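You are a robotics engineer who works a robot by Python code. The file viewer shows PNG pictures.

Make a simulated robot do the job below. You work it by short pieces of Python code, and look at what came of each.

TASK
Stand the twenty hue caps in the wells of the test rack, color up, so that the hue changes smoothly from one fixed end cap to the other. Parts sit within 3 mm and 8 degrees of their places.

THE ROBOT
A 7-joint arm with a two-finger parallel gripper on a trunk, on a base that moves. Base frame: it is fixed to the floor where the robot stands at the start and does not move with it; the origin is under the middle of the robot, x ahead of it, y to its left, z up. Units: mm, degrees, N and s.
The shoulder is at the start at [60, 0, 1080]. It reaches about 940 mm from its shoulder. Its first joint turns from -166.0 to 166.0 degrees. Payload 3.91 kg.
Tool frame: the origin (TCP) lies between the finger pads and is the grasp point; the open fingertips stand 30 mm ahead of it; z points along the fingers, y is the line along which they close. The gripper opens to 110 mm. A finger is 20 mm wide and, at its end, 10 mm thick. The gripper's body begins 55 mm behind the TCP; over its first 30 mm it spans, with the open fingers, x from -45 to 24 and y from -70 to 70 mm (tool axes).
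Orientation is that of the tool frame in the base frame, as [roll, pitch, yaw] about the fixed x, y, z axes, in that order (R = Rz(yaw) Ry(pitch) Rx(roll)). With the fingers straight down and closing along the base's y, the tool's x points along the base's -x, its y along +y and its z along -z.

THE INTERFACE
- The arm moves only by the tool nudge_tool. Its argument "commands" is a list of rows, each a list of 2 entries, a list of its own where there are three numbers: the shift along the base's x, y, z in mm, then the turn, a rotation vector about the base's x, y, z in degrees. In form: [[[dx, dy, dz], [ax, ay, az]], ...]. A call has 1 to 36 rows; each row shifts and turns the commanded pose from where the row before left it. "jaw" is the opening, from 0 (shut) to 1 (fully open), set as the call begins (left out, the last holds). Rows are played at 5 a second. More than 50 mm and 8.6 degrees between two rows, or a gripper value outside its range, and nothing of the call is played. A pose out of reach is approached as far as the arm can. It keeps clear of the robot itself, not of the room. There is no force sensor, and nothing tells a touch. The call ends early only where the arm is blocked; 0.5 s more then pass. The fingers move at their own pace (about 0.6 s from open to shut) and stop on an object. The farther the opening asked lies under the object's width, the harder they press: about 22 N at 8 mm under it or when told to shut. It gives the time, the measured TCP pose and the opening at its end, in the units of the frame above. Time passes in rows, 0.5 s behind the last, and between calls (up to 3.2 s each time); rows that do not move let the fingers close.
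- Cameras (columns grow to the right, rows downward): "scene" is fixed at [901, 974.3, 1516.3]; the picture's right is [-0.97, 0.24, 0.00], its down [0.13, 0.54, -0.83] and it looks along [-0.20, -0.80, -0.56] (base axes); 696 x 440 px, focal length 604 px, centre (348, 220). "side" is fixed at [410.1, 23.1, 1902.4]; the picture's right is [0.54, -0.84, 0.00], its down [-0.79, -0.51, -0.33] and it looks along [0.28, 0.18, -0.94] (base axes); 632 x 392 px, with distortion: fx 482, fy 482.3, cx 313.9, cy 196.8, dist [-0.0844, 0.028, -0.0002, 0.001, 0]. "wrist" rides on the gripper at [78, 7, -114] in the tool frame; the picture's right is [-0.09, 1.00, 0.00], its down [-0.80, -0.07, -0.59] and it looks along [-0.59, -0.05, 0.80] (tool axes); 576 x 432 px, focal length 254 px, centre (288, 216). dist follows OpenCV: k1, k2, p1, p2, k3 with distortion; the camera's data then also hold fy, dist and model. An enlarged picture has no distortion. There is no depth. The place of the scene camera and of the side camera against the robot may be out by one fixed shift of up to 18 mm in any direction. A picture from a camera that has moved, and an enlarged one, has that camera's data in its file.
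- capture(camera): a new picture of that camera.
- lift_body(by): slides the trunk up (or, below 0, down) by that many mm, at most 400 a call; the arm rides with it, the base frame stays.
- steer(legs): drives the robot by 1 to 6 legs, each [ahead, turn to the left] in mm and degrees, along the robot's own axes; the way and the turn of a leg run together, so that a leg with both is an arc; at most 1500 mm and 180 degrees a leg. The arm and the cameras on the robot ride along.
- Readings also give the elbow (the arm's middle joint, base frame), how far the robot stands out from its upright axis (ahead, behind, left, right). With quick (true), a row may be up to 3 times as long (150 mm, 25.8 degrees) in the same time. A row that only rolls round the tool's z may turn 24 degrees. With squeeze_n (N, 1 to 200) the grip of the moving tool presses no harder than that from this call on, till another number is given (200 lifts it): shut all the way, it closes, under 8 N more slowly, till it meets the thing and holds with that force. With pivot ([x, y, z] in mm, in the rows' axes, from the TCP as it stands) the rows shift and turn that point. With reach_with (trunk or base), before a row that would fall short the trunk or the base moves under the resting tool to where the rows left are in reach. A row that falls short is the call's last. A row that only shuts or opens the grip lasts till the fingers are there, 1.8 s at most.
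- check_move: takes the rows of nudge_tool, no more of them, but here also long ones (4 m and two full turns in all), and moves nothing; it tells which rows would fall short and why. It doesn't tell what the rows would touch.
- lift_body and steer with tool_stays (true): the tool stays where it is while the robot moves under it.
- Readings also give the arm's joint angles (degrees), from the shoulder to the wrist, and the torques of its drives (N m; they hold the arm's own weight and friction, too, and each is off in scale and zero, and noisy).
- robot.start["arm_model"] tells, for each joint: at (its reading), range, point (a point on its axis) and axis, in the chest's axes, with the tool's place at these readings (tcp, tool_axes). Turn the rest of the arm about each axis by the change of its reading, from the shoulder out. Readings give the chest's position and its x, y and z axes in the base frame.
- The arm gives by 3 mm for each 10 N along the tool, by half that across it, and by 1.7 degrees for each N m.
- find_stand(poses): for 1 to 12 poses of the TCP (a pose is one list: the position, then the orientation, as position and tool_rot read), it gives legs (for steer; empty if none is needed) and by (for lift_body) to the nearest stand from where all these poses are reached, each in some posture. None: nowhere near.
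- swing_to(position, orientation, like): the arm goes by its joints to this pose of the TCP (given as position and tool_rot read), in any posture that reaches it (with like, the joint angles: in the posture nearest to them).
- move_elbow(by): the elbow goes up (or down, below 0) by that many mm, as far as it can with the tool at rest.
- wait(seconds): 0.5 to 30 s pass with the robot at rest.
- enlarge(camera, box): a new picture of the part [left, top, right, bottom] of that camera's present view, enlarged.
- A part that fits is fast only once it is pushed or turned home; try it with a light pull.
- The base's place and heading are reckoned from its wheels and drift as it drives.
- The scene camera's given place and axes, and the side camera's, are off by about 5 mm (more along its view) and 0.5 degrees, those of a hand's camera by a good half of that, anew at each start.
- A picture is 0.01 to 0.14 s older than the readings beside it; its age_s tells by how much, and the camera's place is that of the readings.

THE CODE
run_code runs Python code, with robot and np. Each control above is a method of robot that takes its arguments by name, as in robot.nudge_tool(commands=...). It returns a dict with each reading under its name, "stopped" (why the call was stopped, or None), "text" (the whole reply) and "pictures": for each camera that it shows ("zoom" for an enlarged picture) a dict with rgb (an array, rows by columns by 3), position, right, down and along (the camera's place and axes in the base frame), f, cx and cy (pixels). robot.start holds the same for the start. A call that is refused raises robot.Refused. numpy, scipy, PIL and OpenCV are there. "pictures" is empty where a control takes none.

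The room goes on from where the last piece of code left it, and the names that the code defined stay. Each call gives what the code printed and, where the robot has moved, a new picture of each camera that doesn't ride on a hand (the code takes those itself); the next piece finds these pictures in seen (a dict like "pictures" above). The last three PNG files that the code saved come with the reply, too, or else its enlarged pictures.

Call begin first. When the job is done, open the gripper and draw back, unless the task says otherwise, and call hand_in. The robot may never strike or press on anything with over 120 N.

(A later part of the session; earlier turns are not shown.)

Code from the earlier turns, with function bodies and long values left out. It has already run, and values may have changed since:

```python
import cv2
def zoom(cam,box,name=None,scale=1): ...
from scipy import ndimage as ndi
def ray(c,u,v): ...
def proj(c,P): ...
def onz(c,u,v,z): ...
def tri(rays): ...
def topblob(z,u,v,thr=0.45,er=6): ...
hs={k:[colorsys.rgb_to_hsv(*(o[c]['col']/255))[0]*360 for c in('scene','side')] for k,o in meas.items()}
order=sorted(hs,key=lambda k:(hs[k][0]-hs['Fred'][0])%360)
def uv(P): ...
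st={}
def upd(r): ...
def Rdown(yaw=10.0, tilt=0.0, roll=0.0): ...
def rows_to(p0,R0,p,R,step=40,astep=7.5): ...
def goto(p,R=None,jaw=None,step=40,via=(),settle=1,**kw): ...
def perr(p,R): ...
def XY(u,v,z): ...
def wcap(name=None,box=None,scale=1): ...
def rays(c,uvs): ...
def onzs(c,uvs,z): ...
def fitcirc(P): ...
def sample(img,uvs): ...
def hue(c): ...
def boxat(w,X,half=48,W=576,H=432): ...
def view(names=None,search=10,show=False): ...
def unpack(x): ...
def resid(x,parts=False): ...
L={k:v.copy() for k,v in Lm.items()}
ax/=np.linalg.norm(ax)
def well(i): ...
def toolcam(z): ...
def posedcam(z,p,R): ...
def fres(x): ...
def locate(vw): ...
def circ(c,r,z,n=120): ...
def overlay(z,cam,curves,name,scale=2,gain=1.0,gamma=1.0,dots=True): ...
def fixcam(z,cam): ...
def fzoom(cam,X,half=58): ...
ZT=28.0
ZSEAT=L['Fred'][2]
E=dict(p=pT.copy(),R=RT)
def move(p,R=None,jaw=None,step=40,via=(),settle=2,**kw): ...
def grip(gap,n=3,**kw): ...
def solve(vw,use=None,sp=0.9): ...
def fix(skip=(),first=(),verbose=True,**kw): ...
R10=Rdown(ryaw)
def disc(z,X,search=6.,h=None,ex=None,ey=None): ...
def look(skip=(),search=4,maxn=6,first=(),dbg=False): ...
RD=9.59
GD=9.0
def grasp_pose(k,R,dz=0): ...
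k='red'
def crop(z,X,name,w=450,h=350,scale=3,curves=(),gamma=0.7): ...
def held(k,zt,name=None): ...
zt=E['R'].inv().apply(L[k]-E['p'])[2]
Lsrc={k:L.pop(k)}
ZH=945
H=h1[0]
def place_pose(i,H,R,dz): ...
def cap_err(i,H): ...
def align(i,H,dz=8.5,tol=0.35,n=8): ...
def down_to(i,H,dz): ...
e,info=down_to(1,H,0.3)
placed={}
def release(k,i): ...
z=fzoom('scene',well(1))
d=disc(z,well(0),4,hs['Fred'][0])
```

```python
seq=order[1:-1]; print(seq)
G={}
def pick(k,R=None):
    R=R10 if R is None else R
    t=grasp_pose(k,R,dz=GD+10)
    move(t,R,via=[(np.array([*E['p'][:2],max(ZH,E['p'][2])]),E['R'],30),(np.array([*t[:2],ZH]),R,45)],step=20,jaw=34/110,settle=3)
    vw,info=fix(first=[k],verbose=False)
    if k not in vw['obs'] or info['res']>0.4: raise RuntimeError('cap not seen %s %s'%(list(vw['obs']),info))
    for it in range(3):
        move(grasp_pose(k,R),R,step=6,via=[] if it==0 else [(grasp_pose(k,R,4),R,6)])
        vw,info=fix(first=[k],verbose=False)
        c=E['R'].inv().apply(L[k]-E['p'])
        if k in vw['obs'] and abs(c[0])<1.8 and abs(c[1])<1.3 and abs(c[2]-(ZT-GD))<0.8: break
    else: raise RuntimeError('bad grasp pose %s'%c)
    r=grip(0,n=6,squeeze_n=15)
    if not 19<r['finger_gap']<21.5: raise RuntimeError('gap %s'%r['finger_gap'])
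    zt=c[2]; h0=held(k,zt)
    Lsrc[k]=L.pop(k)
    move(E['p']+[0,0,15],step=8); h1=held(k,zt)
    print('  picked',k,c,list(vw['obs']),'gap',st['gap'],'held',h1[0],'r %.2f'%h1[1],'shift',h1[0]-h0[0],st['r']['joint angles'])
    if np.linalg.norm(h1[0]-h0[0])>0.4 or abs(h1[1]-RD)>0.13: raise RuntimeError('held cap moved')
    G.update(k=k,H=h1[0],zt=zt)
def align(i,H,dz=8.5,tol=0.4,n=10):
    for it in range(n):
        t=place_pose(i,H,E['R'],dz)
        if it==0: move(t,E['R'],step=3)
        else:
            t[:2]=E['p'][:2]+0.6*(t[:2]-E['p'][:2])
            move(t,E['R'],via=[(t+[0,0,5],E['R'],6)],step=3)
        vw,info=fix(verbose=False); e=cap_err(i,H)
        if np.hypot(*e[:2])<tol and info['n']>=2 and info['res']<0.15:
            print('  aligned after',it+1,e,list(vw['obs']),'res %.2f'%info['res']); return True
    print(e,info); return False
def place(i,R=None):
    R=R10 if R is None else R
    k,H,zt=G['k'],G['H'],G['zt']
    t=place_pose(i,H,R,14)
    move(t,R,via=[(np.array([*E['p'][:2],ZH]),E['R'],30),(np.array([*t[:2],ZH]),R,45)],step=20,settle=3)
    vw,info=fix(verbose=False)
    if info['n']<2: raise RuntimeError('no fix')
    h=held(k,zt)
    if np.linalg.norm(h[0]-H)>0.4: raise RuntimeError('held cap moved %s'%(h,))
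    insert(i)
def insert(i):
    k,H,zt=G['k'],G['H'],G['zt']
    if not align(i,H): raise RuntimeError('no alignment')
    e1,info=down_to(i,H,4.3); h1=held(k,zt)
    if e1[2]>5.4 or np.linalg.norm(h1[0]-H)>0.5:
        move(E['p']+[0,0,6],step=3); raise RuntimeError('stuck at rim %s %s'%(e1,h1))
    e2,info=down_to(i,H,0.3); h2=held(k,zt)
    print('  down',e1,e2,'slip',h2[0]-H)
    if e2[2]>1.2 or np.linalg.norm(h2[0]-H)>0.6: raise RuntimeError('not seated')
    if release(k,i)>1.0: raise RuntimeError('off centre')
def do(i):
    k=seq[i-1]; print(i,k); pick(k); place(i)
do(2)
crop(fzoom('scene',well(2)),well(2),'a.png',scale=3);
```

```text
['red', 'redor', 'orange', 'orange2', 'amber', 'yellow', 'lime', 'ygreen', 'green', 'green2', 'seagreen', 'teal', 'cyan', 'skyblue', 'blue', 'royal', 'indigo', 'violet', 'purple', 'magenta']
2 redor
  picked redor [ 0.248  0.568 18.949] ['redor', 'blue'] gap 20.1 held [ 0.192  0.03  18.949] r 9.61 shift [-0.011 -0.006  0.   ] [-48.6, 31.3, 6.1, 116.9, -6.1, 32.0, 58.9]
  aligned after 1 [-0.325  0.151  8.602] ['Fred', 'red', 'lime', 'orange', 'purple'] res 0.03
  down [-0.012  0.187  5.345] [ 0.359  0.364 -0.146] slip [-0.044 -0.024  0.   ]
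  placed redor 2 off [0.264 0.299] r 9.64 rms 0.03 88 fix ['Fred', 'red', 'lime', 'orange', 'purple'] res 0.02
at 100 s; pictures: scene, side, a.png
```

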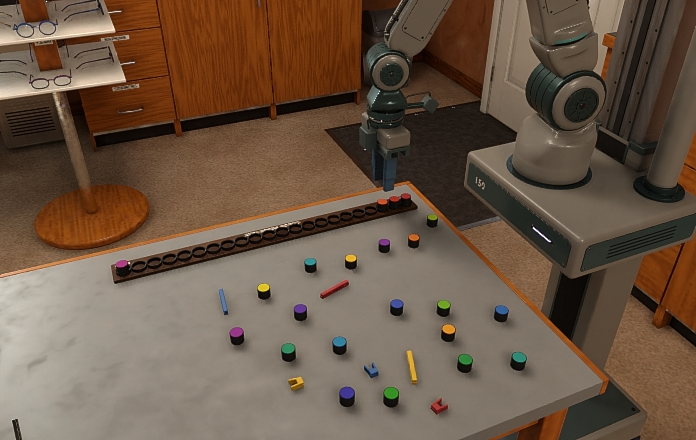

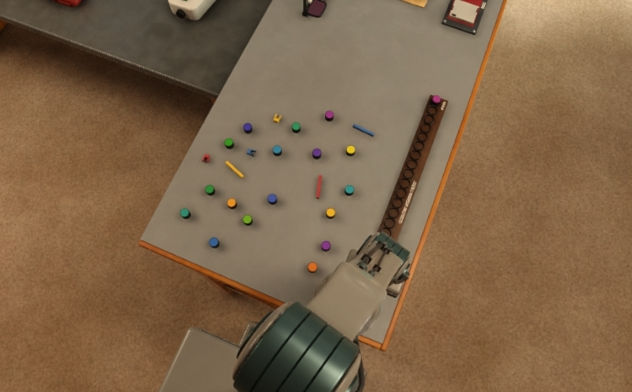

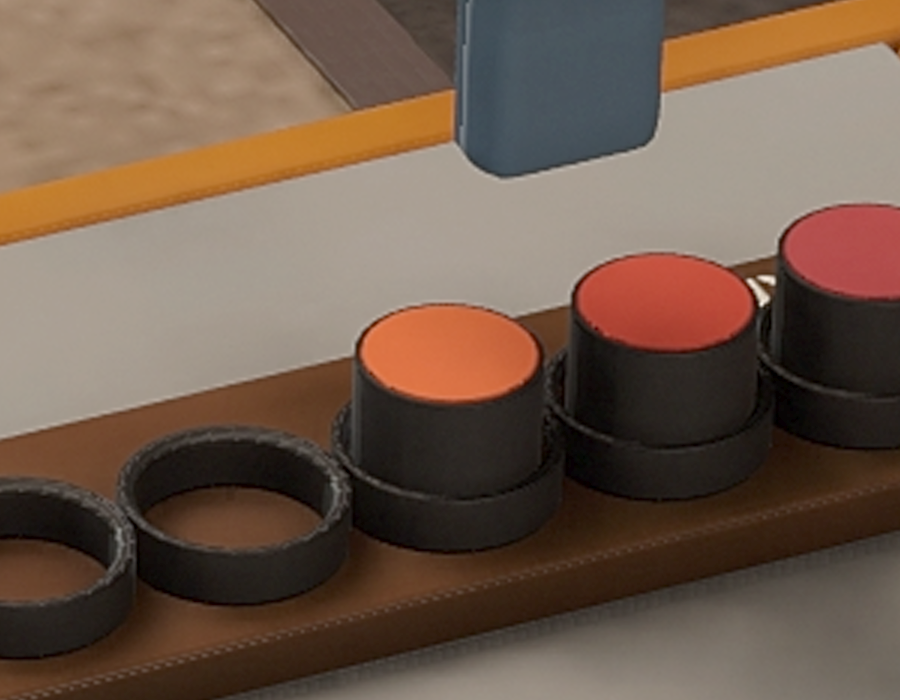

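```python
def insert(i):
    k,H,zt=G['k'],G['H'],G['zt']
    if not align(i,H): raise RuntimeError('no alignment')
    e1,info=down_to(i,H,4.0); h1=held(k,zt)
    if e1[2]>5.4 or np.linalg.norm(h1[0]-H)>0.5:
        move(E['p']+[0,0,6],step=3); raise RuntimeError('stuck at rim %s %s'%(e1,h1))
    e2,info=down_to(i,H,0.5); h2=held(k,zt)
    print('  down',e1,e2,'slip',h2[0]-H)
    if e2[2]>1.6 or np.linalg.norm(h2[0]-H)>0.6: raise RuntimeError('not seated')
    if release(k,i)>1.0: raise RuntimeError('off centre')
for i in (3,4,5,6): do(i)
crop(fzoom('scene',well(4)),well(4),'a.png',scale=2,w=600,h=300)
def chk(t):
    a=np.array([*t[:2],ZH])
    return robot.check_move(commands=[[(a-E['p']).tolist(),[0,0,0]],[(t-a).tolist(),[0,0,0]]])['text']
for k in ('lime','indigo','magenta'): print(k,chk(grasp_pose(k,R10)))
for i in (15,16,17,18): print(i,chk(well(i)+[0,0,19]))
```

```text
3 orange
  picked orange [-0.011 -0.06  19.465] ['orange', 'lime', 'red', 'redor', 'ygreen'] gap 20.0 held [-0.105 -0.019 19.465] r 9.62 shift [ 0.009 -0.023  0.   ] [-7.0, 20.2, 0.1, 139.2, -0.5, 20.4, 7.4]
  aligned after 2 [0.157 0.245 8.977] ['Fred', 'red', 'redor', 'purple'] res 0.05
  down [0.345 0.416 3.688] [0.343 0.479 0.586] slip [-0.02   0.013  0.   ]
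  placed orange 3 off [-0.258  0.381] r 9.63 rms 0.03 90 fix ['Fred', 'red', 'redor', 'purple'] res 0.03
4 orange2
  picked orange2 [-0.913  0.029 18.779] ['orange2', 'ygreen', 'teal', 'green2'] gap 20.2 held [-0.853  0.02  18.779] r 9.60 shift [-0.01   0.005  0.   ] [-32.7, 33.5, 2.2, 111.9, -2.1, 34.7, 36.5]
  aligned after 2 [-0.246  0.022  9.031] ['red', 'redor', 'orange', 'purple'] res 0.03
  down [-0.253 -0.047  3.596] [-0.173 -0.034  0.935] slip [ 0.005 -0.01   0.   ]
  placed orange2 4 off [-0.079 -0.023] r 9.63 rms 0.03 90 fix ['red', 'redor', 'orange', 'purple', 'amber'] res 0.04
5 amber
  picked amber [-1.049  0.465 19.419] ['amber', 'purple', 'royal'] gap 19.6 held [-0.996 -0.031 19.419] r 9.65 shift [-0.006 -0.019  0.   ] [-6.4, 32.1, -0.2, 114.8, 0.0, 33.2, 6.4]
  aligned after 1 [-0.08   0.176  8.585] ['redor', 'orange', 'orange2', 'purple'] res 0.02
  down [-0.018 -0.431  4.71 ] [-0.256  0.087 -0.286] slip [-0.027  0.023  0.   ]
  placed amber 5 off [-0.436  0.141] r 9.64 rms 0.03 90 fix ['redor', 'orange', 'orange2', 'purple'] res 0.01
6 yellow
  picked yellow [ 0.276  0.082 19.13 ] ['yellow', 'violet', 'seagreen'] gap 20.2 held [ 0.005 -0.013 19.13 ] r 9.65 shift [ 0.001 -0.007  0.   ] [-6.2, 51.1, -0.5, 75.7, 0.3, 53.5, 5.9]
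  aligned after 5 [-0.141 -0.309  8.595] ['orange', 'orange2', 'amber', 'purple'] res 0.01
  down [-0.233 -0.266  4.518] [ 0.021 -0.25   0.56 ] slip [-0.    -0.003  0.   ]
  placed yellow 6 off [0.26  0.033] r 9.64 rms 0.03 90 fix ['orange', 'orange2', 'amber', 'purple', 'cyan'] res 0.04
lime would fall short: row 1, 2 (row 1: joint 4 at its end (1 is at the shoulder); short by 16.0 mm and 0.0 degrees; the last pose is in reach with the trunk moved by -100.0 mm; with reach_with the robot looks for a place from which the rows are in reach)
indigo every row is in reach
magenta every row is in reach
15 every row is in reach
16 every row is in reach
17 every row is in reach
18 would fall short: row 1, 2 (row 1: the arm is stretched; short by 19.0 mm and 0.0 degrees; no clear posture reaches the last pose from here; it does with the base 100.0 mm ahead and 0.0 to the left; it does with the tool turned by [5.0, -30.0, 0.0] degrees about the base axes; with reach_with the robot looks for a place from which the rows are in reach)
at 168 s; pictures: scene, side, a.png
```

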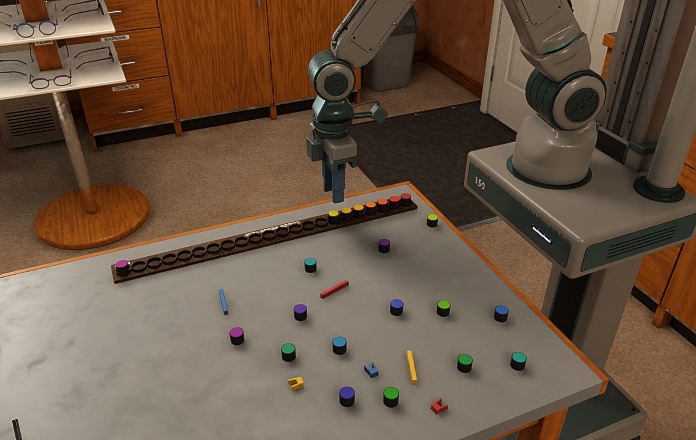

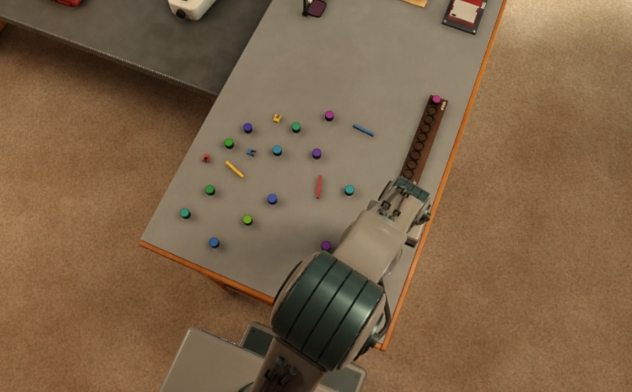

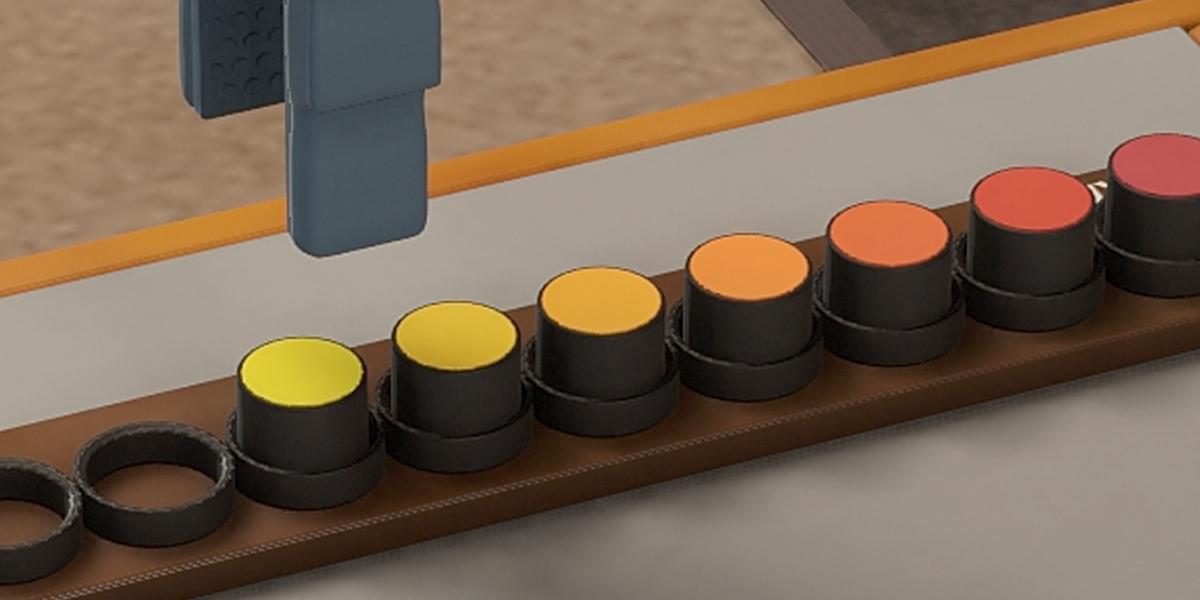

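```python
move(np.array([*E['p'][:2],1000]),R10)
r=upd(robot.lift_body(by=-110,tool_stays=True)); print(r['text'])
E['p']=st['p'].copy(); E['R']=st['R']; fix()
print(chk(grasp_pose('lime',R10))); print(chk(well(7)+[0,0,19]))
```

```text
time: 171.0
position: [717.7, 23.4, 1000.5]
tool_rot: [-179.9, 0.0, -170.3]
finger_gap: 33.9
joint angles: [8.8, 11.5, -2.1, 106.1, 0.3, 62.3, -10.9]
joint torques: [-0.05, -12.72, -0.13, -7.76, -0.01, -0.06, 0.02]
elbow: [388.4, 31.1, 1335.5]
trunk travel left (down, up): [-415.0, 195.0]
robot x, y, heading: [220.9, 20.6, 10.1]
stands out: [542.0, 250.0, 258.0, 258.0]
chest position: [217.3, 20.5, 969.7]
chest axes: [[0.985, 0.1728, 0.0], [-0.1728, 0.985, -0.0001], [0.0, 0.0001, 1.0]]
  fix [-0.103  1.478 -0.017] [0.025 0.021 0.106] ['orange', 'orange2', 'amber', 'yellow', 'purple', 'cyan'] res 0.061 r [0.024 0.034 0.047 0.063 0.035 0.041] sd [0.08  0.095 0.096]
every row is in reach
every row is in reach
at 171 s; pictures: scene, side, 818_zoom.png, 819_zoom.png, 820_zoom.png
```

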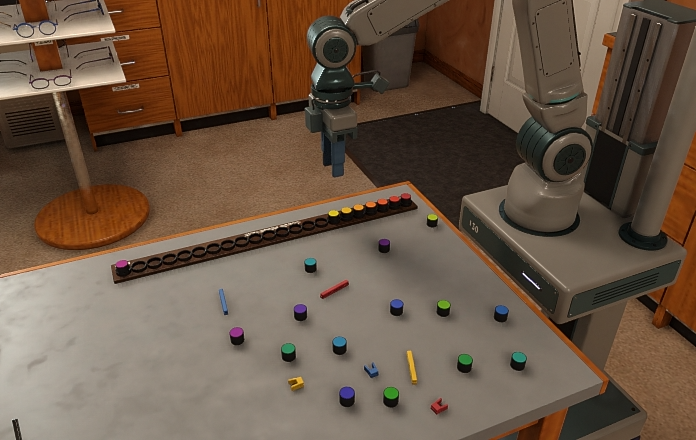

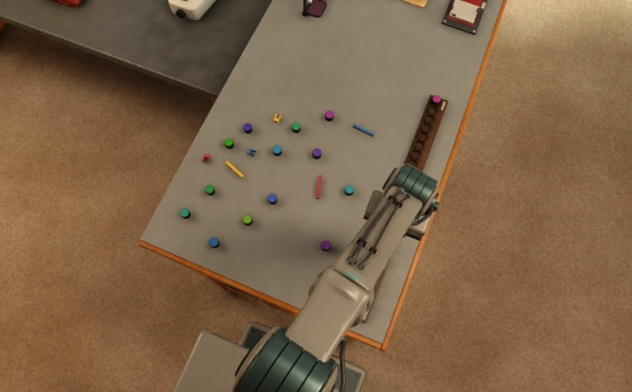

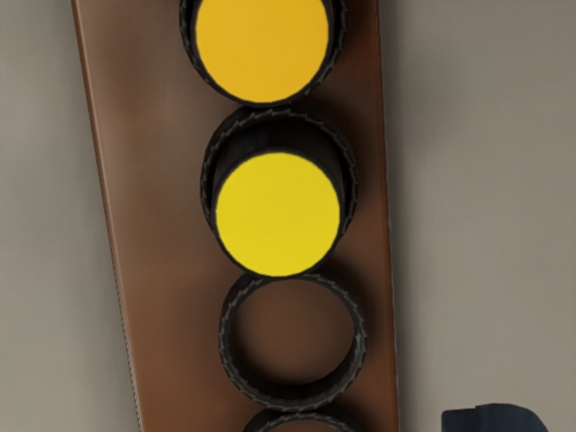

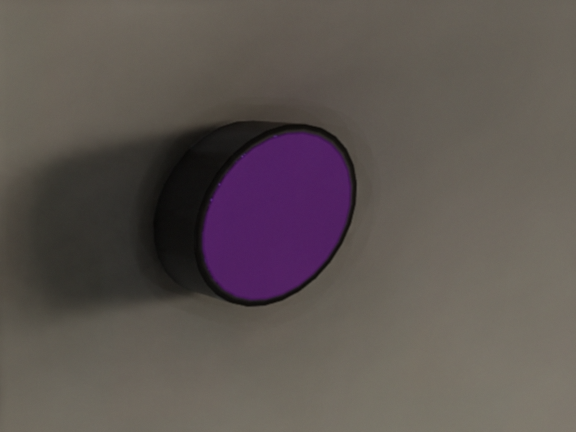

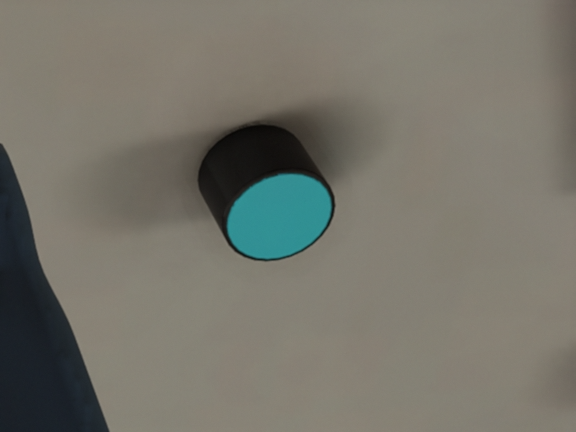

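```python
do(7)
print(st['r']['text'])
crop(fzoom('scene',well(6)),well(6),'a.png',scale=2,w=600,h=300);
```

```text
7 lime
  picked lime [ 0.774  0.189 18.539] ['lime', 'Fred'] gap 19.7 held [ 1.037  0.023 18.539] r 9.60 shift [ 0.002 -0.002  0.   ] [3.7, -4.7, 2.3, 144.8, 0.6, 39.9, -1.9]
  aligned after 2 [ 0.132 -0.049  8.867] ['orange2', 'amber', 'yellow'] res 0.02
  down [0.303 0.061 3.353] [0.446 0.154 0.734] slip [0.062 0.02  0.   ]
  placed lime 7 off [0.304 0.058] r 9.64 rms 0.03 90 fix ['orange2', 'amber', 'yellow', 'cyan'] res 0.01
time: 186.9
position: [745.1, 29.8, 945.9]
tool_rot: [179.9, 0.0, -169.9]
finger_gap: 33.8
joint angles: [8.4, 18.8, -2.1, 105.9, 1.0, 55.3, -11.1]
joint torques: [-0.08, -14.72, -0.13, -7.77, 0.02, 0.02, -0.02]
elbow: [432.3, 32.8, 1317.6]
joints allow a turn about the tool's z of: [240.0, -220.0]
trunk travel left (down, up): [-415.0, 195.0]
robot x, y, heading: [220.9, 20.6, 10.1]
stands out: [571.0, 250.0, 258.0, 258.0]
chest position: [217.3, 20.4, 969.8]
chest axes: [[0.985, 0.1728, 0.0], [-0.1728, 0.985, -0.0001], [0.0, 0.0001, 1.0]]
at 187 s; pictures: scene, side, a.png
```

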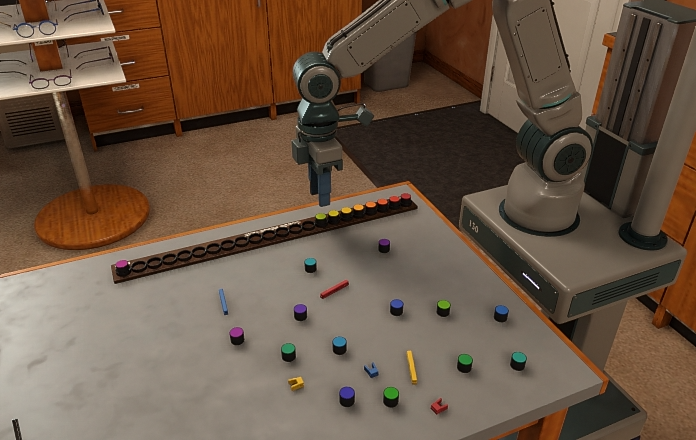

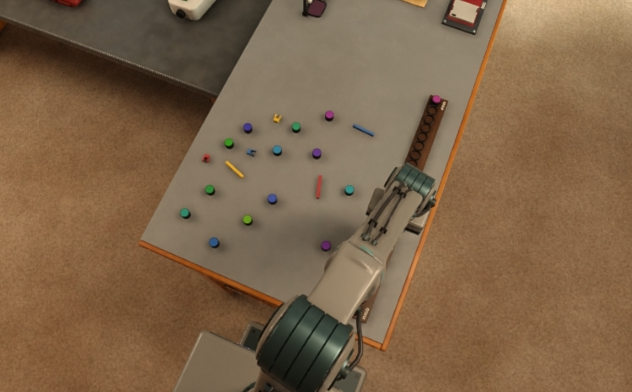

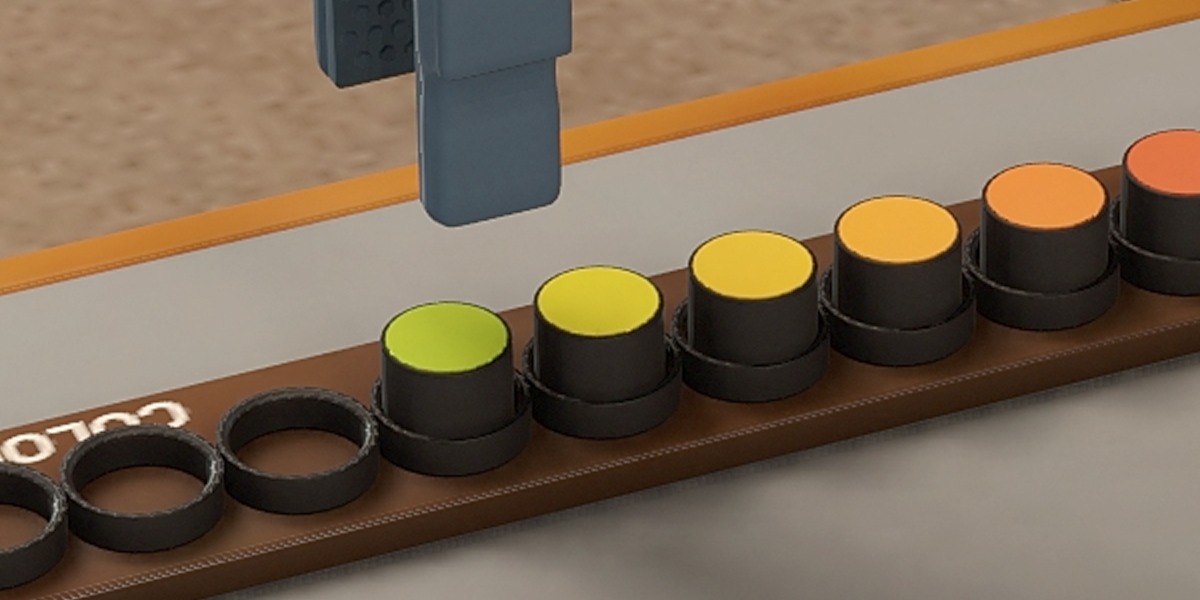

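```python
move(np.array([*E['p'][:2],990]),R10)
r=upd(robot.lift_body(by=125,tool_stays=True)); print(r['stopped'],r['position'],r['chest position'])
E['p']=st['p'].copy(); E['R']=st['R']; fix()
for i in (8,9,10,11,12): do(i)
crop(fzoom('scene',well(10)),well(10),'a.png',scale=2,w=600,h=300)
z=posedcam(wcap(box=boxat(posedcam(wcap(),E['p'],E['R']),well(13)-[0,0,11])),E['p'],E['R'])
overlay(z,z,[(circ(well(j),13,ZSEAT-11.3),(255,255,0)) for j in (12,13,14)],'b.png',gamma=0.6);
```

```text
None [745.5, 30.1, 989.6] [218.5, 21.2, 1090.9]
  fix [-0.188 -0.918  0.139] [ 0.027  0.03  -0.006] ['orange2', 'amber', 'yellow', 'lime', 'cyan', 'violet'] res 0.017 r [ 0.021  0.033  0.045  0.047  0.032 -0.001] sd [0.109 0.063 0.1  ]
8 ygreen
  picked ygreen [-0.051 -0.255 18.909] ['ygreen', 'green2'] gap 20.1 held [-0.501  0.032 18.909] r 9.59 shift [-0.036 -0.005  0.   ] [-28.3, 30.9, 2.5, 120.9, -2.4, 28.3, 32.5]
  aligned after 2 [0.22  0.299 7.506] ['amber', 'yellow', 'lime', 'cyan'] res 0.02
  down [-0.418  0.483  4.157] [-0.363  0.589 -0.093] slip [ 0.006 -0.016  0.   ]
  placed ygreen 8 off [-0.417  0.521] r 9.62 rms 0.03 88 fix ['amber', 'yellow', 'lime', 'cyan', 'violet'] res 0.02
9 green
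  picked green [-0.012  0.992 19.271] ['green'] gap 19.8 held [ 0.204  0.03  19.271] r 9.55 shift [-0.009 -0.015  0.   ] [-32.0, 52.4, 1.4, 75.6, -1.2, 52.0, 33.8]
  aligned after 2 [-0.049  0.301  8.814] ['yellow', 'lime', 'ygreen', 'cyan'] res 0.01
  down [0.13  0.397 3.703] [-0.134 -0.248  1.006] slip [ 0.017 -0.004  0.   ]
  placed green 9 off [-0.095 -0.231] r 9.62 rms 0.05 84 fix ['yellow', 'lime', 'ygreen', 'cyan', 'violet'] res 0.02
10 green2
Traceback (most recent call last):
  File "code30", line 5, in <module>
    for i in (8,9,10,11,12): do(i)
                             ~~^^^
  File "code26", line 56, in do
    k=seq[i-1]; print(i,k); pick(k); place(i)
                            ~~~~^^^
  File "code26", line 21, in pick
    print('  picked',k,c,list(vw['obs']),'gap',st['gap'],'held',h1[0],'r %.2f'%h1[1],'shift',h1[0]-h0[0],st['r']['joint angles'])
                                                                ~~^^^
TypeError: 'NoneType' object is not subscriptable
at 234 s; pictures: scene, side, 1012_zoom.png, 1014_zoom.png, 1016_zoom.png
```

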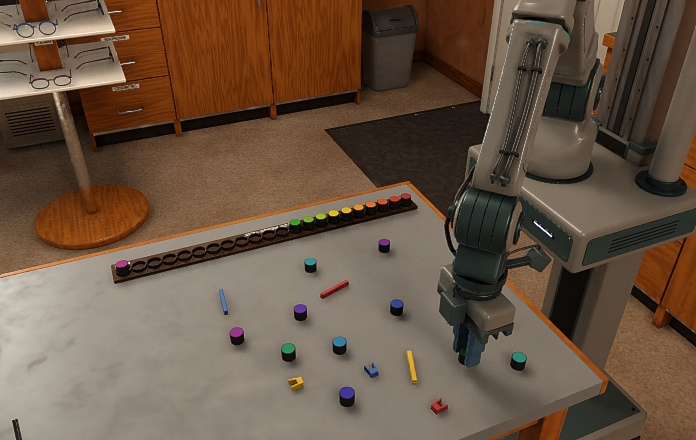

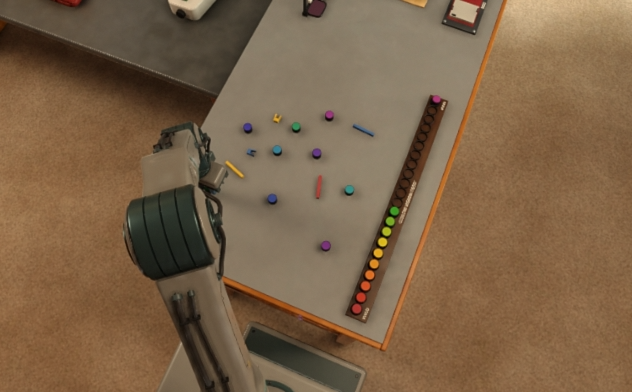

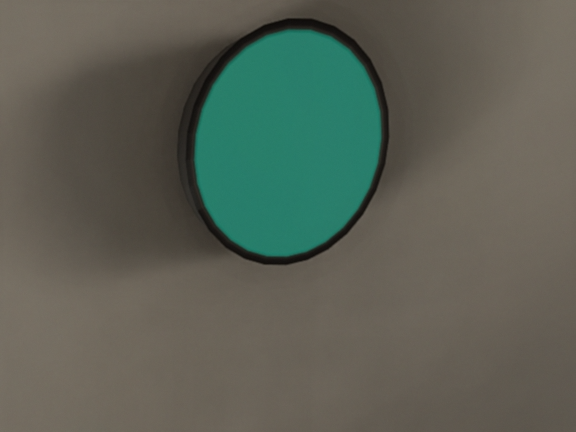

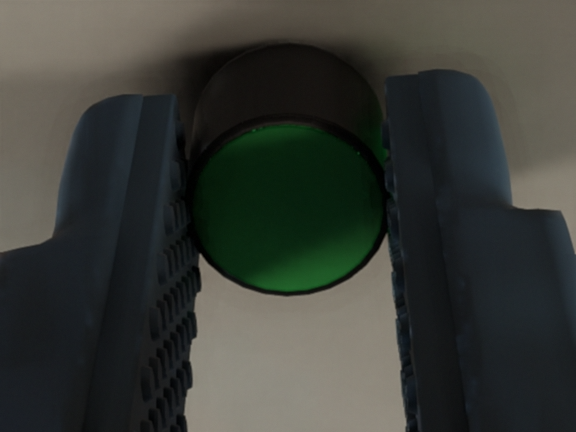

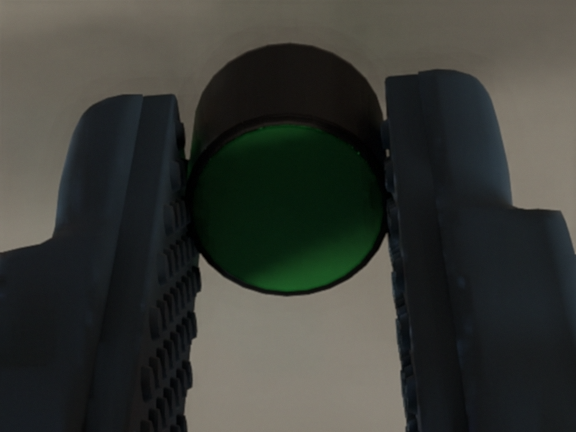

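```python
def disc(z,X,search=6.,h=None):
    img=z['rgb'].astype(np.float32); H,W=img.shape[:2]
    g=np.arange(-search-11,search+11.01,0.25); gx,gy=np.meshgrid(g,g)
    P=np.stack([X[0]+gx,X[1]+gy,np.full_like(gx,X[2])],-1)
    rect=sample(cv2.GaussianBlur(img,(0,0),1.0),proj(z,P))
    sat=rect.max(2)-rect.min(2)
    hh=cv2.cvtColor((rect/255).astype(np.float32),cv2.COLOR_RGB2HSV)[...,0]
    sat=np.minimum(sat/(rect.max(2)+10),0.45)*(np.abs((hh-h+180)%360-180)<22)*np.clip((sat-6)/8,0,1)
    k=(np.hypot(*np.meshgrid(np.arange(-44,45),np.arange(-44,45)))).astype(np.float32)
    k=(k<=37)/(k<=37).sum()-0.3*((k>39)&(k<=42))/((k>39)&(k<=42)).sum()
    sc=cv2.filter2D(sat.astype(np.float32),-1,k.astype(np.float32)); sc[np.hypot(gx,gy)>search]=0
    i=np.unravel_index(sc.argmax(),sc.shape); c=P[i][:2].copy()
    if sc.max()<0.15: return None
    a=np.linspace(0,2*np.pi,90,endpoint=False); rr=np.arange(6,12.5,0.05); im=cv2.GaussianBlur(img,(0,0),0.7); rad=9.5
    for it,win in enumerate((1.5,0.7,0.5)):
        Q=np.stack([c[0]+np.cos(a)[:,None]*rr,c[1]+np.sin(a)[:,None]*rr,np.full((len(a),len(rr)),X[2])],-1)
        q=proj(z,Q); pr=sample(im,q)
        col=np.median(pr[:,:20].reshape(-1,3),0)
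        ch=col-col.mean(); ch/=np.linalg.norm(ch)
        val=pr@(col/np.linalg.norm(col))
        if it==0: val=pr@ch
        else:
            dark=pr[:,40:55].max(2).mean(1)<75
            val[dark]=(pr@ch)[dark]+0.25*val[dark]
        gr=-ndi.gaussian_filter1d(val,3,axis=1,order=1)
        pts=[]
        for j in range(len(a)):
            m=np.abs(rr-rad)<win; b=np.nonzero(m)[0]; b=b[gr[j,b].argmax()]
            if gr[j,b]<0.15 or not(0<b<len(rr)-1): continue
            den=gr[j,b-1]-2*gr[j,b]+gr[j,b+1]; t=np.clip(0.5*(gr[j,b-1]-gr[j,b+1])/den,-1,1) if den<0 else 0
            r_=rr[b]+t*0.05
            if not(2<q[j,b,0]<W-2 and 2<q[j,b,1]<H-2): continue
            pts.append([c[0]+np.cos(a[j])*r_,c[1]+np.sin(a[j])*r_])
        if len(pts)<50: return None
        pts=np.array(pts); keep=np.ones(len(pts),bool)
        for _ in range(4):
            c,rad,res=fitcirc(pts[keep]); res=np.linalg.norm(pts-c,axis=1)-rad
            keep=np.abs(res)<max(0.12,3*1.48*np.median(np.abs(res)))
        if not 8<rad<11: return None
    return dict(X=np.array([c[0],c[1],X[2]]),r=rad,rms=res[keep].std(),n=int(keep.sum()),col=col)
k='green2'
c=E['R'].inv().apply(Lsrc[k]-(E['p']-[0,0,15])); print(c)
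for _ in range(3): h=held(k,c[2]); print(h)
G.update(k=k,H=h[0],zt=c[2])
for j in (0,3,6,9):
    kk=order[j]; z=fzoom('side',well(j),53); d=disc(z,well(j),3,hs[kk][1]); print(kk,d['X']-L[kk],d['X']-well(j),d['r'])
```

```text
[ 0.83  -0.448 18.432]
(array([ 0.551,  0.036, 18.432]), np.float64(9.57740842513564), np.float64(0.05641608810577549), 90)
(array([ 0.549,  0.035, 18.432]), np.float64(9.5775863437396), np.float64(0.05773791589175453), 90)
(array([ 0.551,  0.035, 18.432]), np.float64(9.578033819489226), np.float64(0.05877798050919534), 90)
Fred [-1.216  0.39   0.   ] [-1.216  0.39   0.   ] 10.222623146233062
orange [-0.027 -0.154  0.   ] [-0.346  0.178  0.   ] 9.681015387375126
yellow [ 0.01  -0.012  0.   ] [0.261 0.065 0.   ] 9.657225060132484
green [-0.039 -0.114  0.   ] [-0.093 -0.358  0.   ] 9.695346934032363
at 234 s; pictures: 1022_zoom.png, 1023_zoom.png, 1024_zoom.png
```

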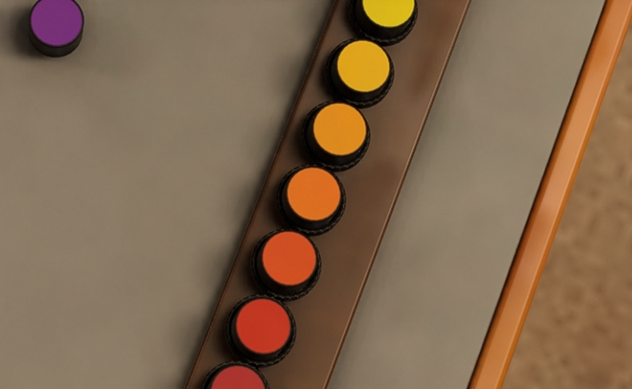

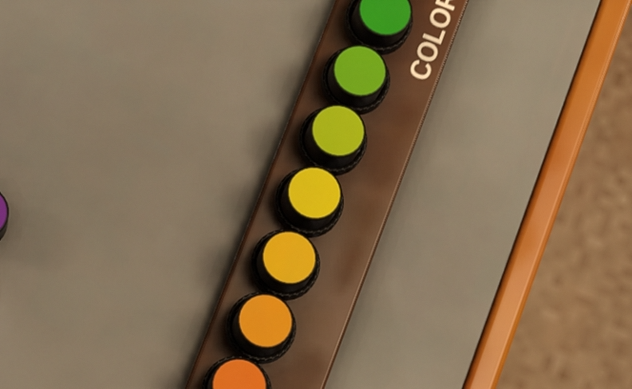

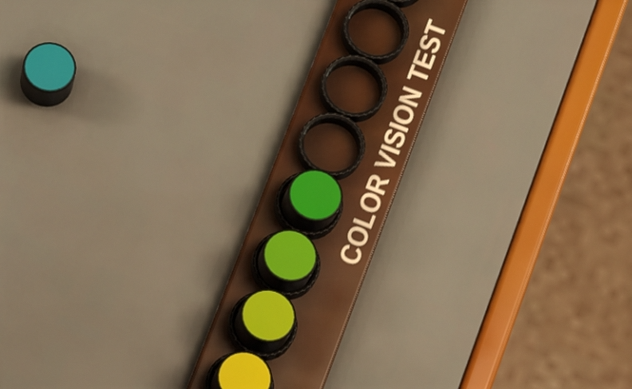

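```python
place(10)
for i in (11,12,13): do(i)
crop(fzoom('scene',well(11)),well(11),'a.png',scale=2,w=600,h=300)
z=posedcam(wcap(box=boxat(posedcam(wcap(),E['p'],E['R']),well(14)-[0,0,11])),E['p'],E['R'])
overlay(z,z,[(circ(well(j),13,ZSEAT-11.3),(255,255,0)) for j in (13,14,15)],'b.png',gamma=0.6,scale=1.5);
```

```text
aligned after 2 [0.159 0.312 8.472] ['lime', 'ygreen', 'green', 'cyan'] res 0.01
  down [-0.675  0.411  4.085] [-0.452  0.262  0.263] slip [ 0.018 -0.016  0.   ]
  placed green2 10 off [-0.166  0.264] r 9.63 rms 0.07 88 fix ['lime', 'ygreen', 'green', 'cyan', 'violet'] res 0.02
11 seagreen
  picked seagreen [ 0.018  0.249 19.253] ['seagreen', 'skyblue', 'violet', 'indigo'] gap 19.9 held [ 0.049  0.029 19.253] r 9.60 shift [ 0.002 -0.003  0.   ] [-18.1, 57.7, 0.5, 64.6, -0.5, 57.8, 18.7]
  aligned after 8 [-0.034  0.396  7.951] ['ygreen', 'green', 'green2', 'cyan'] res 0.03
  down [0.225 0.477 4.115] [0.285 0.45  0.364] slip [ 0.026 -0.009  0.   ]
  placed seagreen 11 off [0.051 0.441] r 9.61 rms 0.05 90 fix ['ygreen', 'green', 'green2', 'cyan'] res 0.03
12 teal
  picked teal [ 0.351  0.056 19.059] ['teal'] gap 19.9 held [ 0.291  0.042 19.059] r 9.58 shift [-0.005 -0.003  0.   ] [-46.1, 36.1, 1.8, 109.6, -1.9, 34.2, 49.2]
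  aligned after 4 [-0.067  0.014  8.806] ['green', 'green2', 'seagreen', 'cyan'] res 0.02
  down [-0.229  0.321  3.905] [-0.158  0.353  0.594] slip [ 0.005 -0.013  0.   ]
  placed teal 12 off [-0.395  0.082] r 9.61 rms 0.04 89 fix ['green', 'green2', 'seagreen', 'cyan', 'magenta'] res 0.10
13 cyan
  picked cyan [ 0.469  0.7   19.771] ['cyan', 'lime', 'ygreen', 'green', 'green2'] gap 19.7 held [-0.453  0.026 19.771] r 9.60 shift [-0.005 -0.002  0.   ] [-2.9, 40.3, 0.4, 100.8, -0.2, 39.0, 3.5]
  aligned after 1 [-0.382  0.12   8.299] ['green2', 'seagreen', 'teal'] res 0.02
  down [-0.193  0.42   3.972] [-0.543  0.679  0.034] slip [-0.009 -0.004  0.   ]
  placed cyan 13 off [-0.534  0.634] r 9.62 rms 0.04 88 fix ['green2', 'seagreen', 'teal', 'magenta'] res 0.01
at 303 s; pictures: scene, side, a.png, b.png
```

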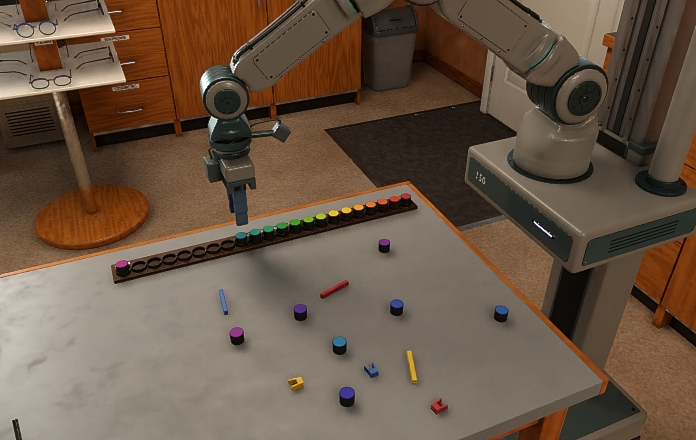

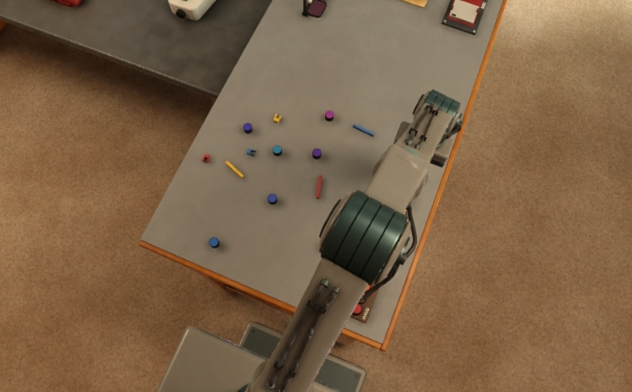

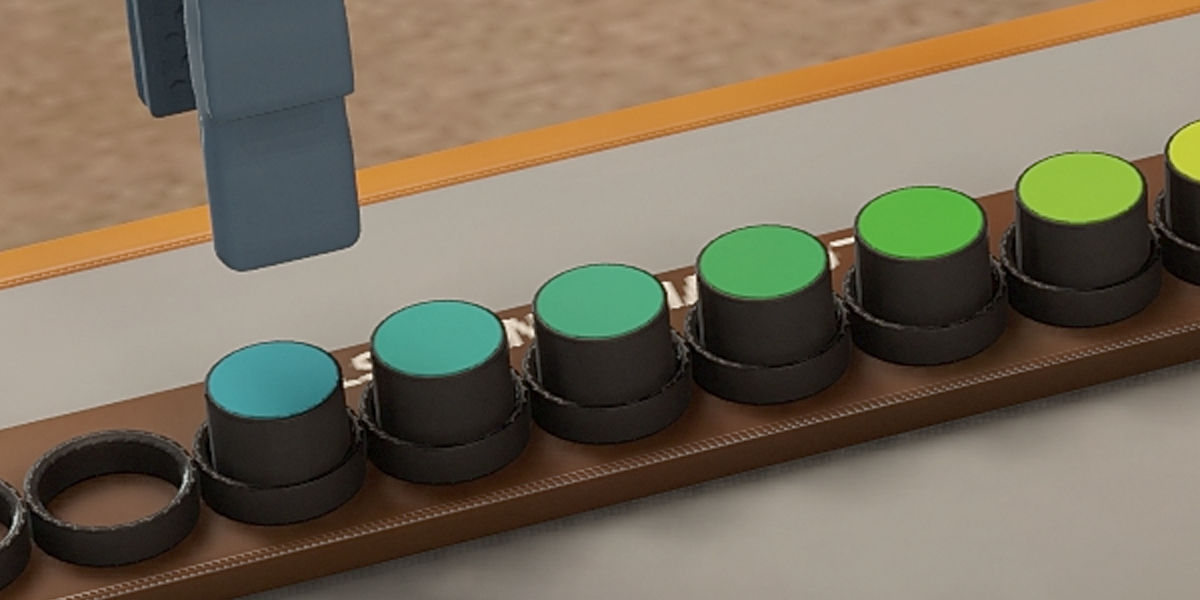

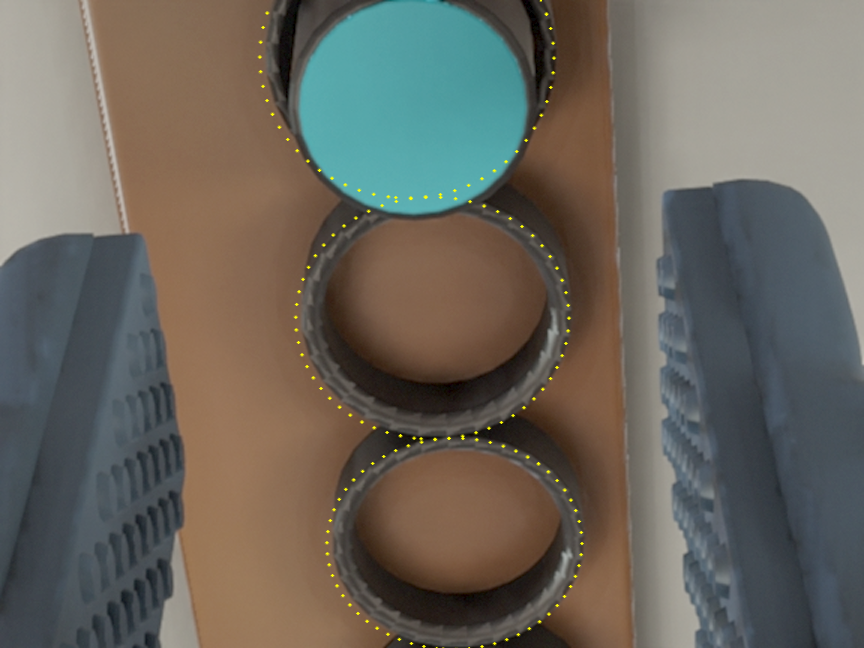

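```python
pick('skyblue')
move(np.array([*E['p'][:2],ZH]))
lat=np.cross([0,0,1],ax)
def survey(js,cams=('side','scene')):
    out={}
    for j in js:
        kk=order[j]; s=''
        for cam in cams:
            z=fzoom(cam,well(j),53 if cam=='side' else 58); d=disc(z,well(j),1.5,hs[kk][1 if cam=='side' else 0])
            if d is None: s+=' %s none'%cam; continue
            e=d['X']-well(j); out[kk,cam]=d
            s+=' | %s %s r%.2f rms%.2f'%(cam,np.array([e@ax,e@lat]).round(2),d['r'],d['rms'])
        e=L[kk]-well(j) if kk in L else np.zeros(3)
        print(j,kk,'map',np.array([e@ax,e@lat]).round(2),s)
    return out
sv=survey([0,1,5,9,10,11,12,13,21])
```

```text
picked skyblue [ 0.123  0.046 18.797] ['skyblue', 'indigo'] gap 20.1 held [-0.093  0.003 18.797] r 9.60 shift [ 0.002 -0.015  0.   ] [-22.2, 48.4, 0.2, 83.8, -0.5, 47.7, 22.7]
0 Fred map [0. 0.]  | side [-0.04 -0.09] r9.72 rms0.04 | scene [0.11 0.21] r9.46 rms0.13
1 red map [-0.17  0.28]  | side [-0.24  0.16] r9.72 rms0.04 | scene [-0.11  0.45] r9.54 rms0.12
5 amber map [-0.44  0.14]  | side [-0.43 -0.01] r9.68 rms0.03 scene none
9 green map [-0.1  -0.23]  | side [-0.14 -0.34] r9.70 rms0.04 | scene [-0.13 -0.34] r9.51 rms0.11
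10 green2 map [-0.17  0.26]  | side [-0.19  0.13] r9.69 rms0.05 | scene [-0.08  0.21] r9.55 rms0.19
11 seagreen map [0.05 0.44]  | side [0.08 0.24] r9.67 rms0.05 | scene [0.08 0.22] r9.48 rms0.11
12 teal map [-0.4   0.08]  | side [-0.23 -0.08] r9.66 rms0.05 | scene [-0.32 -0.15] r9.51 rms0.13
13 cyan map [-0.53  0.63]  | side [-0.35  0.49] r9.65 rms0.04 | scene [-0.45  0.38] r9.53 rms0.09
21 Fmag map [0. 0.]  | side [-0.25  0.22] r9.57 rms0.06 | scene [-0.15  0.61] r9.81 rms0.07
at 311 s; pictures: scene, side, 1318_zoom.png, 1319_zoom.png, 1320_zoom.png
```

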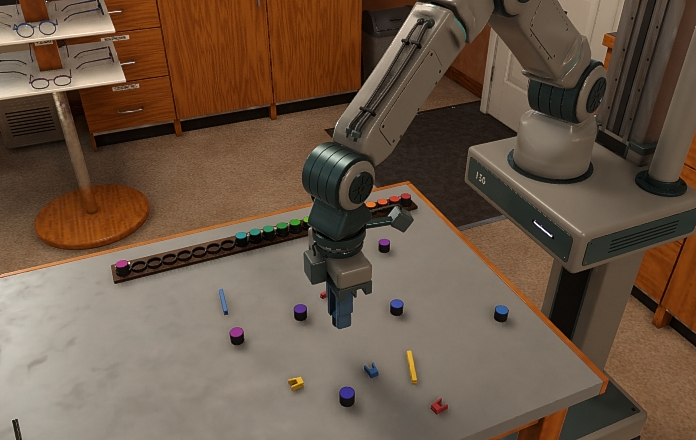

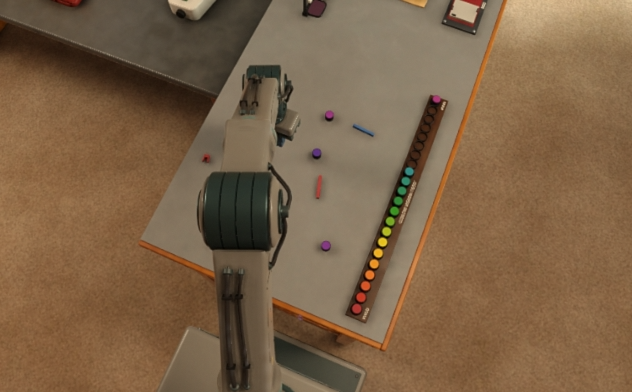

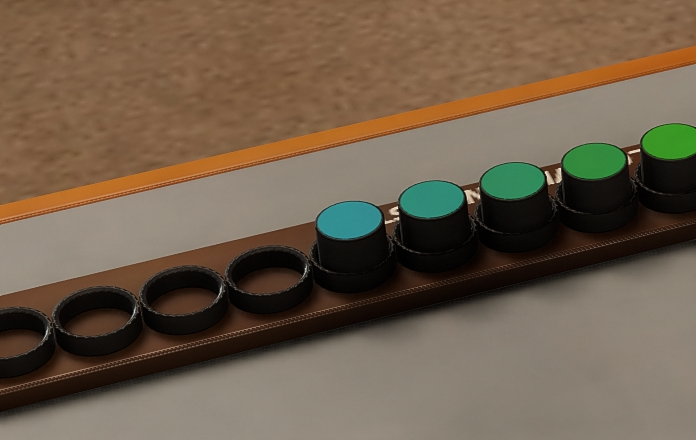

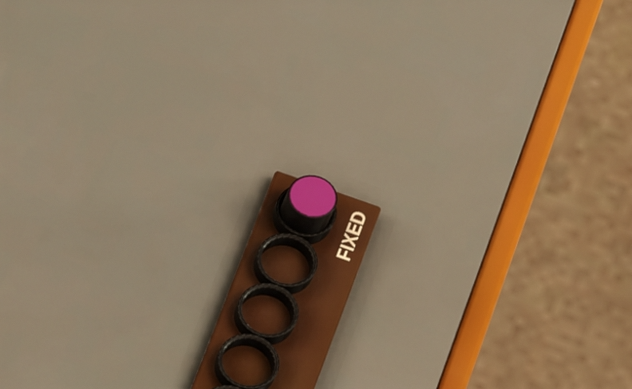

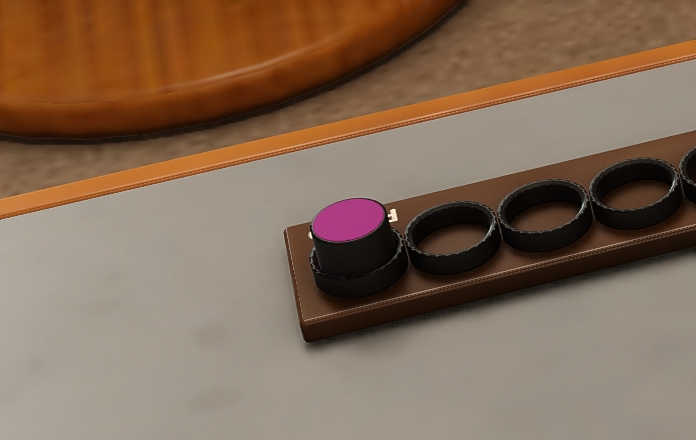

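```python
L['Fmag']=L['Fmag']-0.22*ax+0.33*lat
place(14)
for i in (15,16): do(i)
print(st['r']['joint angles'])
crop(fzoom('scene',well(14)),well(14),'a.png',scale=2,w=600,h=300)
z=posedcam(wcap(box=boxat(posedcam(wcap(),E['p'],E['R']),well(17)-[0,0,11])),E['p'],E['R'])
overlay(z,z,[(circ(well(j),13,ZSEAT-11.3),(255,255,0)) for j in (16,17,18)],'b.png',gamma=0.6,scale=1.5);
```

```text
aligned after 3 [ 0.098 -0.236  8.718] ['seagreen', 'teal', 'cyan'] res 0.02
  down [ 0.433 -0.198  4.361] [ 0.251 -0.345  0.733] slip [-0.009 -0.001  0.   ]
  placed skyblue 14 off [ 0.045 -0.197] r 9.62 rms 0.03 90 fix ['seagreen', 'teal', 'cyan'] res 0.02
15 blue
  picked blue [-0.083  0.233 18.852] ['blue'] gap 20.0 held [ 0.472  0.081 18.852] r 9.53 shift [-0.004 -0.008  0.   ] [-39.4, 28.2, 3.0, 127.3, -2.9, 24.5, 44.5]
  aligned after 1 [0.237 0.114 8.655] ['teal', 'cyan', 'skyblue'] res 0.01
  down [-0.146  0.27   3.31 ] [-0.133  0.352  0.624] slip [-0.002 -0.011  0.   ]
  placed blue 15 off [0.289 0.201] r 9.61 rms 0.03 85 fix ['teal', 'cyan', 'skyblue'] res 0.02
16 royal
  picked royal [-0.273 -0.552 18.971] ['royal'] gap 19.8 held [-0.181  0.015 18.971] r 9.59 shift [ 0.003 -0.005  0.   ] [-22.1, 35.4, 1.4, 111.8, -1.4, 32.8, 24.8]
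  aligned after 3 [-0.045  0.147  8.453] ['cyan', 'skyblue', 'blue'] res 0.02
  down [0.011 0.276 3.178] [0.131 0.349 1.685] slip [0.001 0.005 0.   ]
Traceback (most recent call last):
  File "code34", line 4, in <module>
    for i in (15,16): do(i)
                      ~~^^^
  File "code26", line 56, in do
    k=seq[i-1]; print(i,k); pick(k); place(i)
                                     ~~~~~^^^
  File "code26", line 44, in place
    insert(i)
    ~~~~~~^^^
  File "code27", line 10, in insert
    if e2[2]>1.6 or np.linalg.norm(h2[0]-H)>0.6: raise RuntimeError('not seated')
                                                 ^^^^^^^^^^^^^^^^^^^^^^^^^^^^^^^^
RuntimeError: not seated
at 356 s; pictures: scene, side, 1449_zoom.png, 1450_zoom.png, 1451_zoom.png
```

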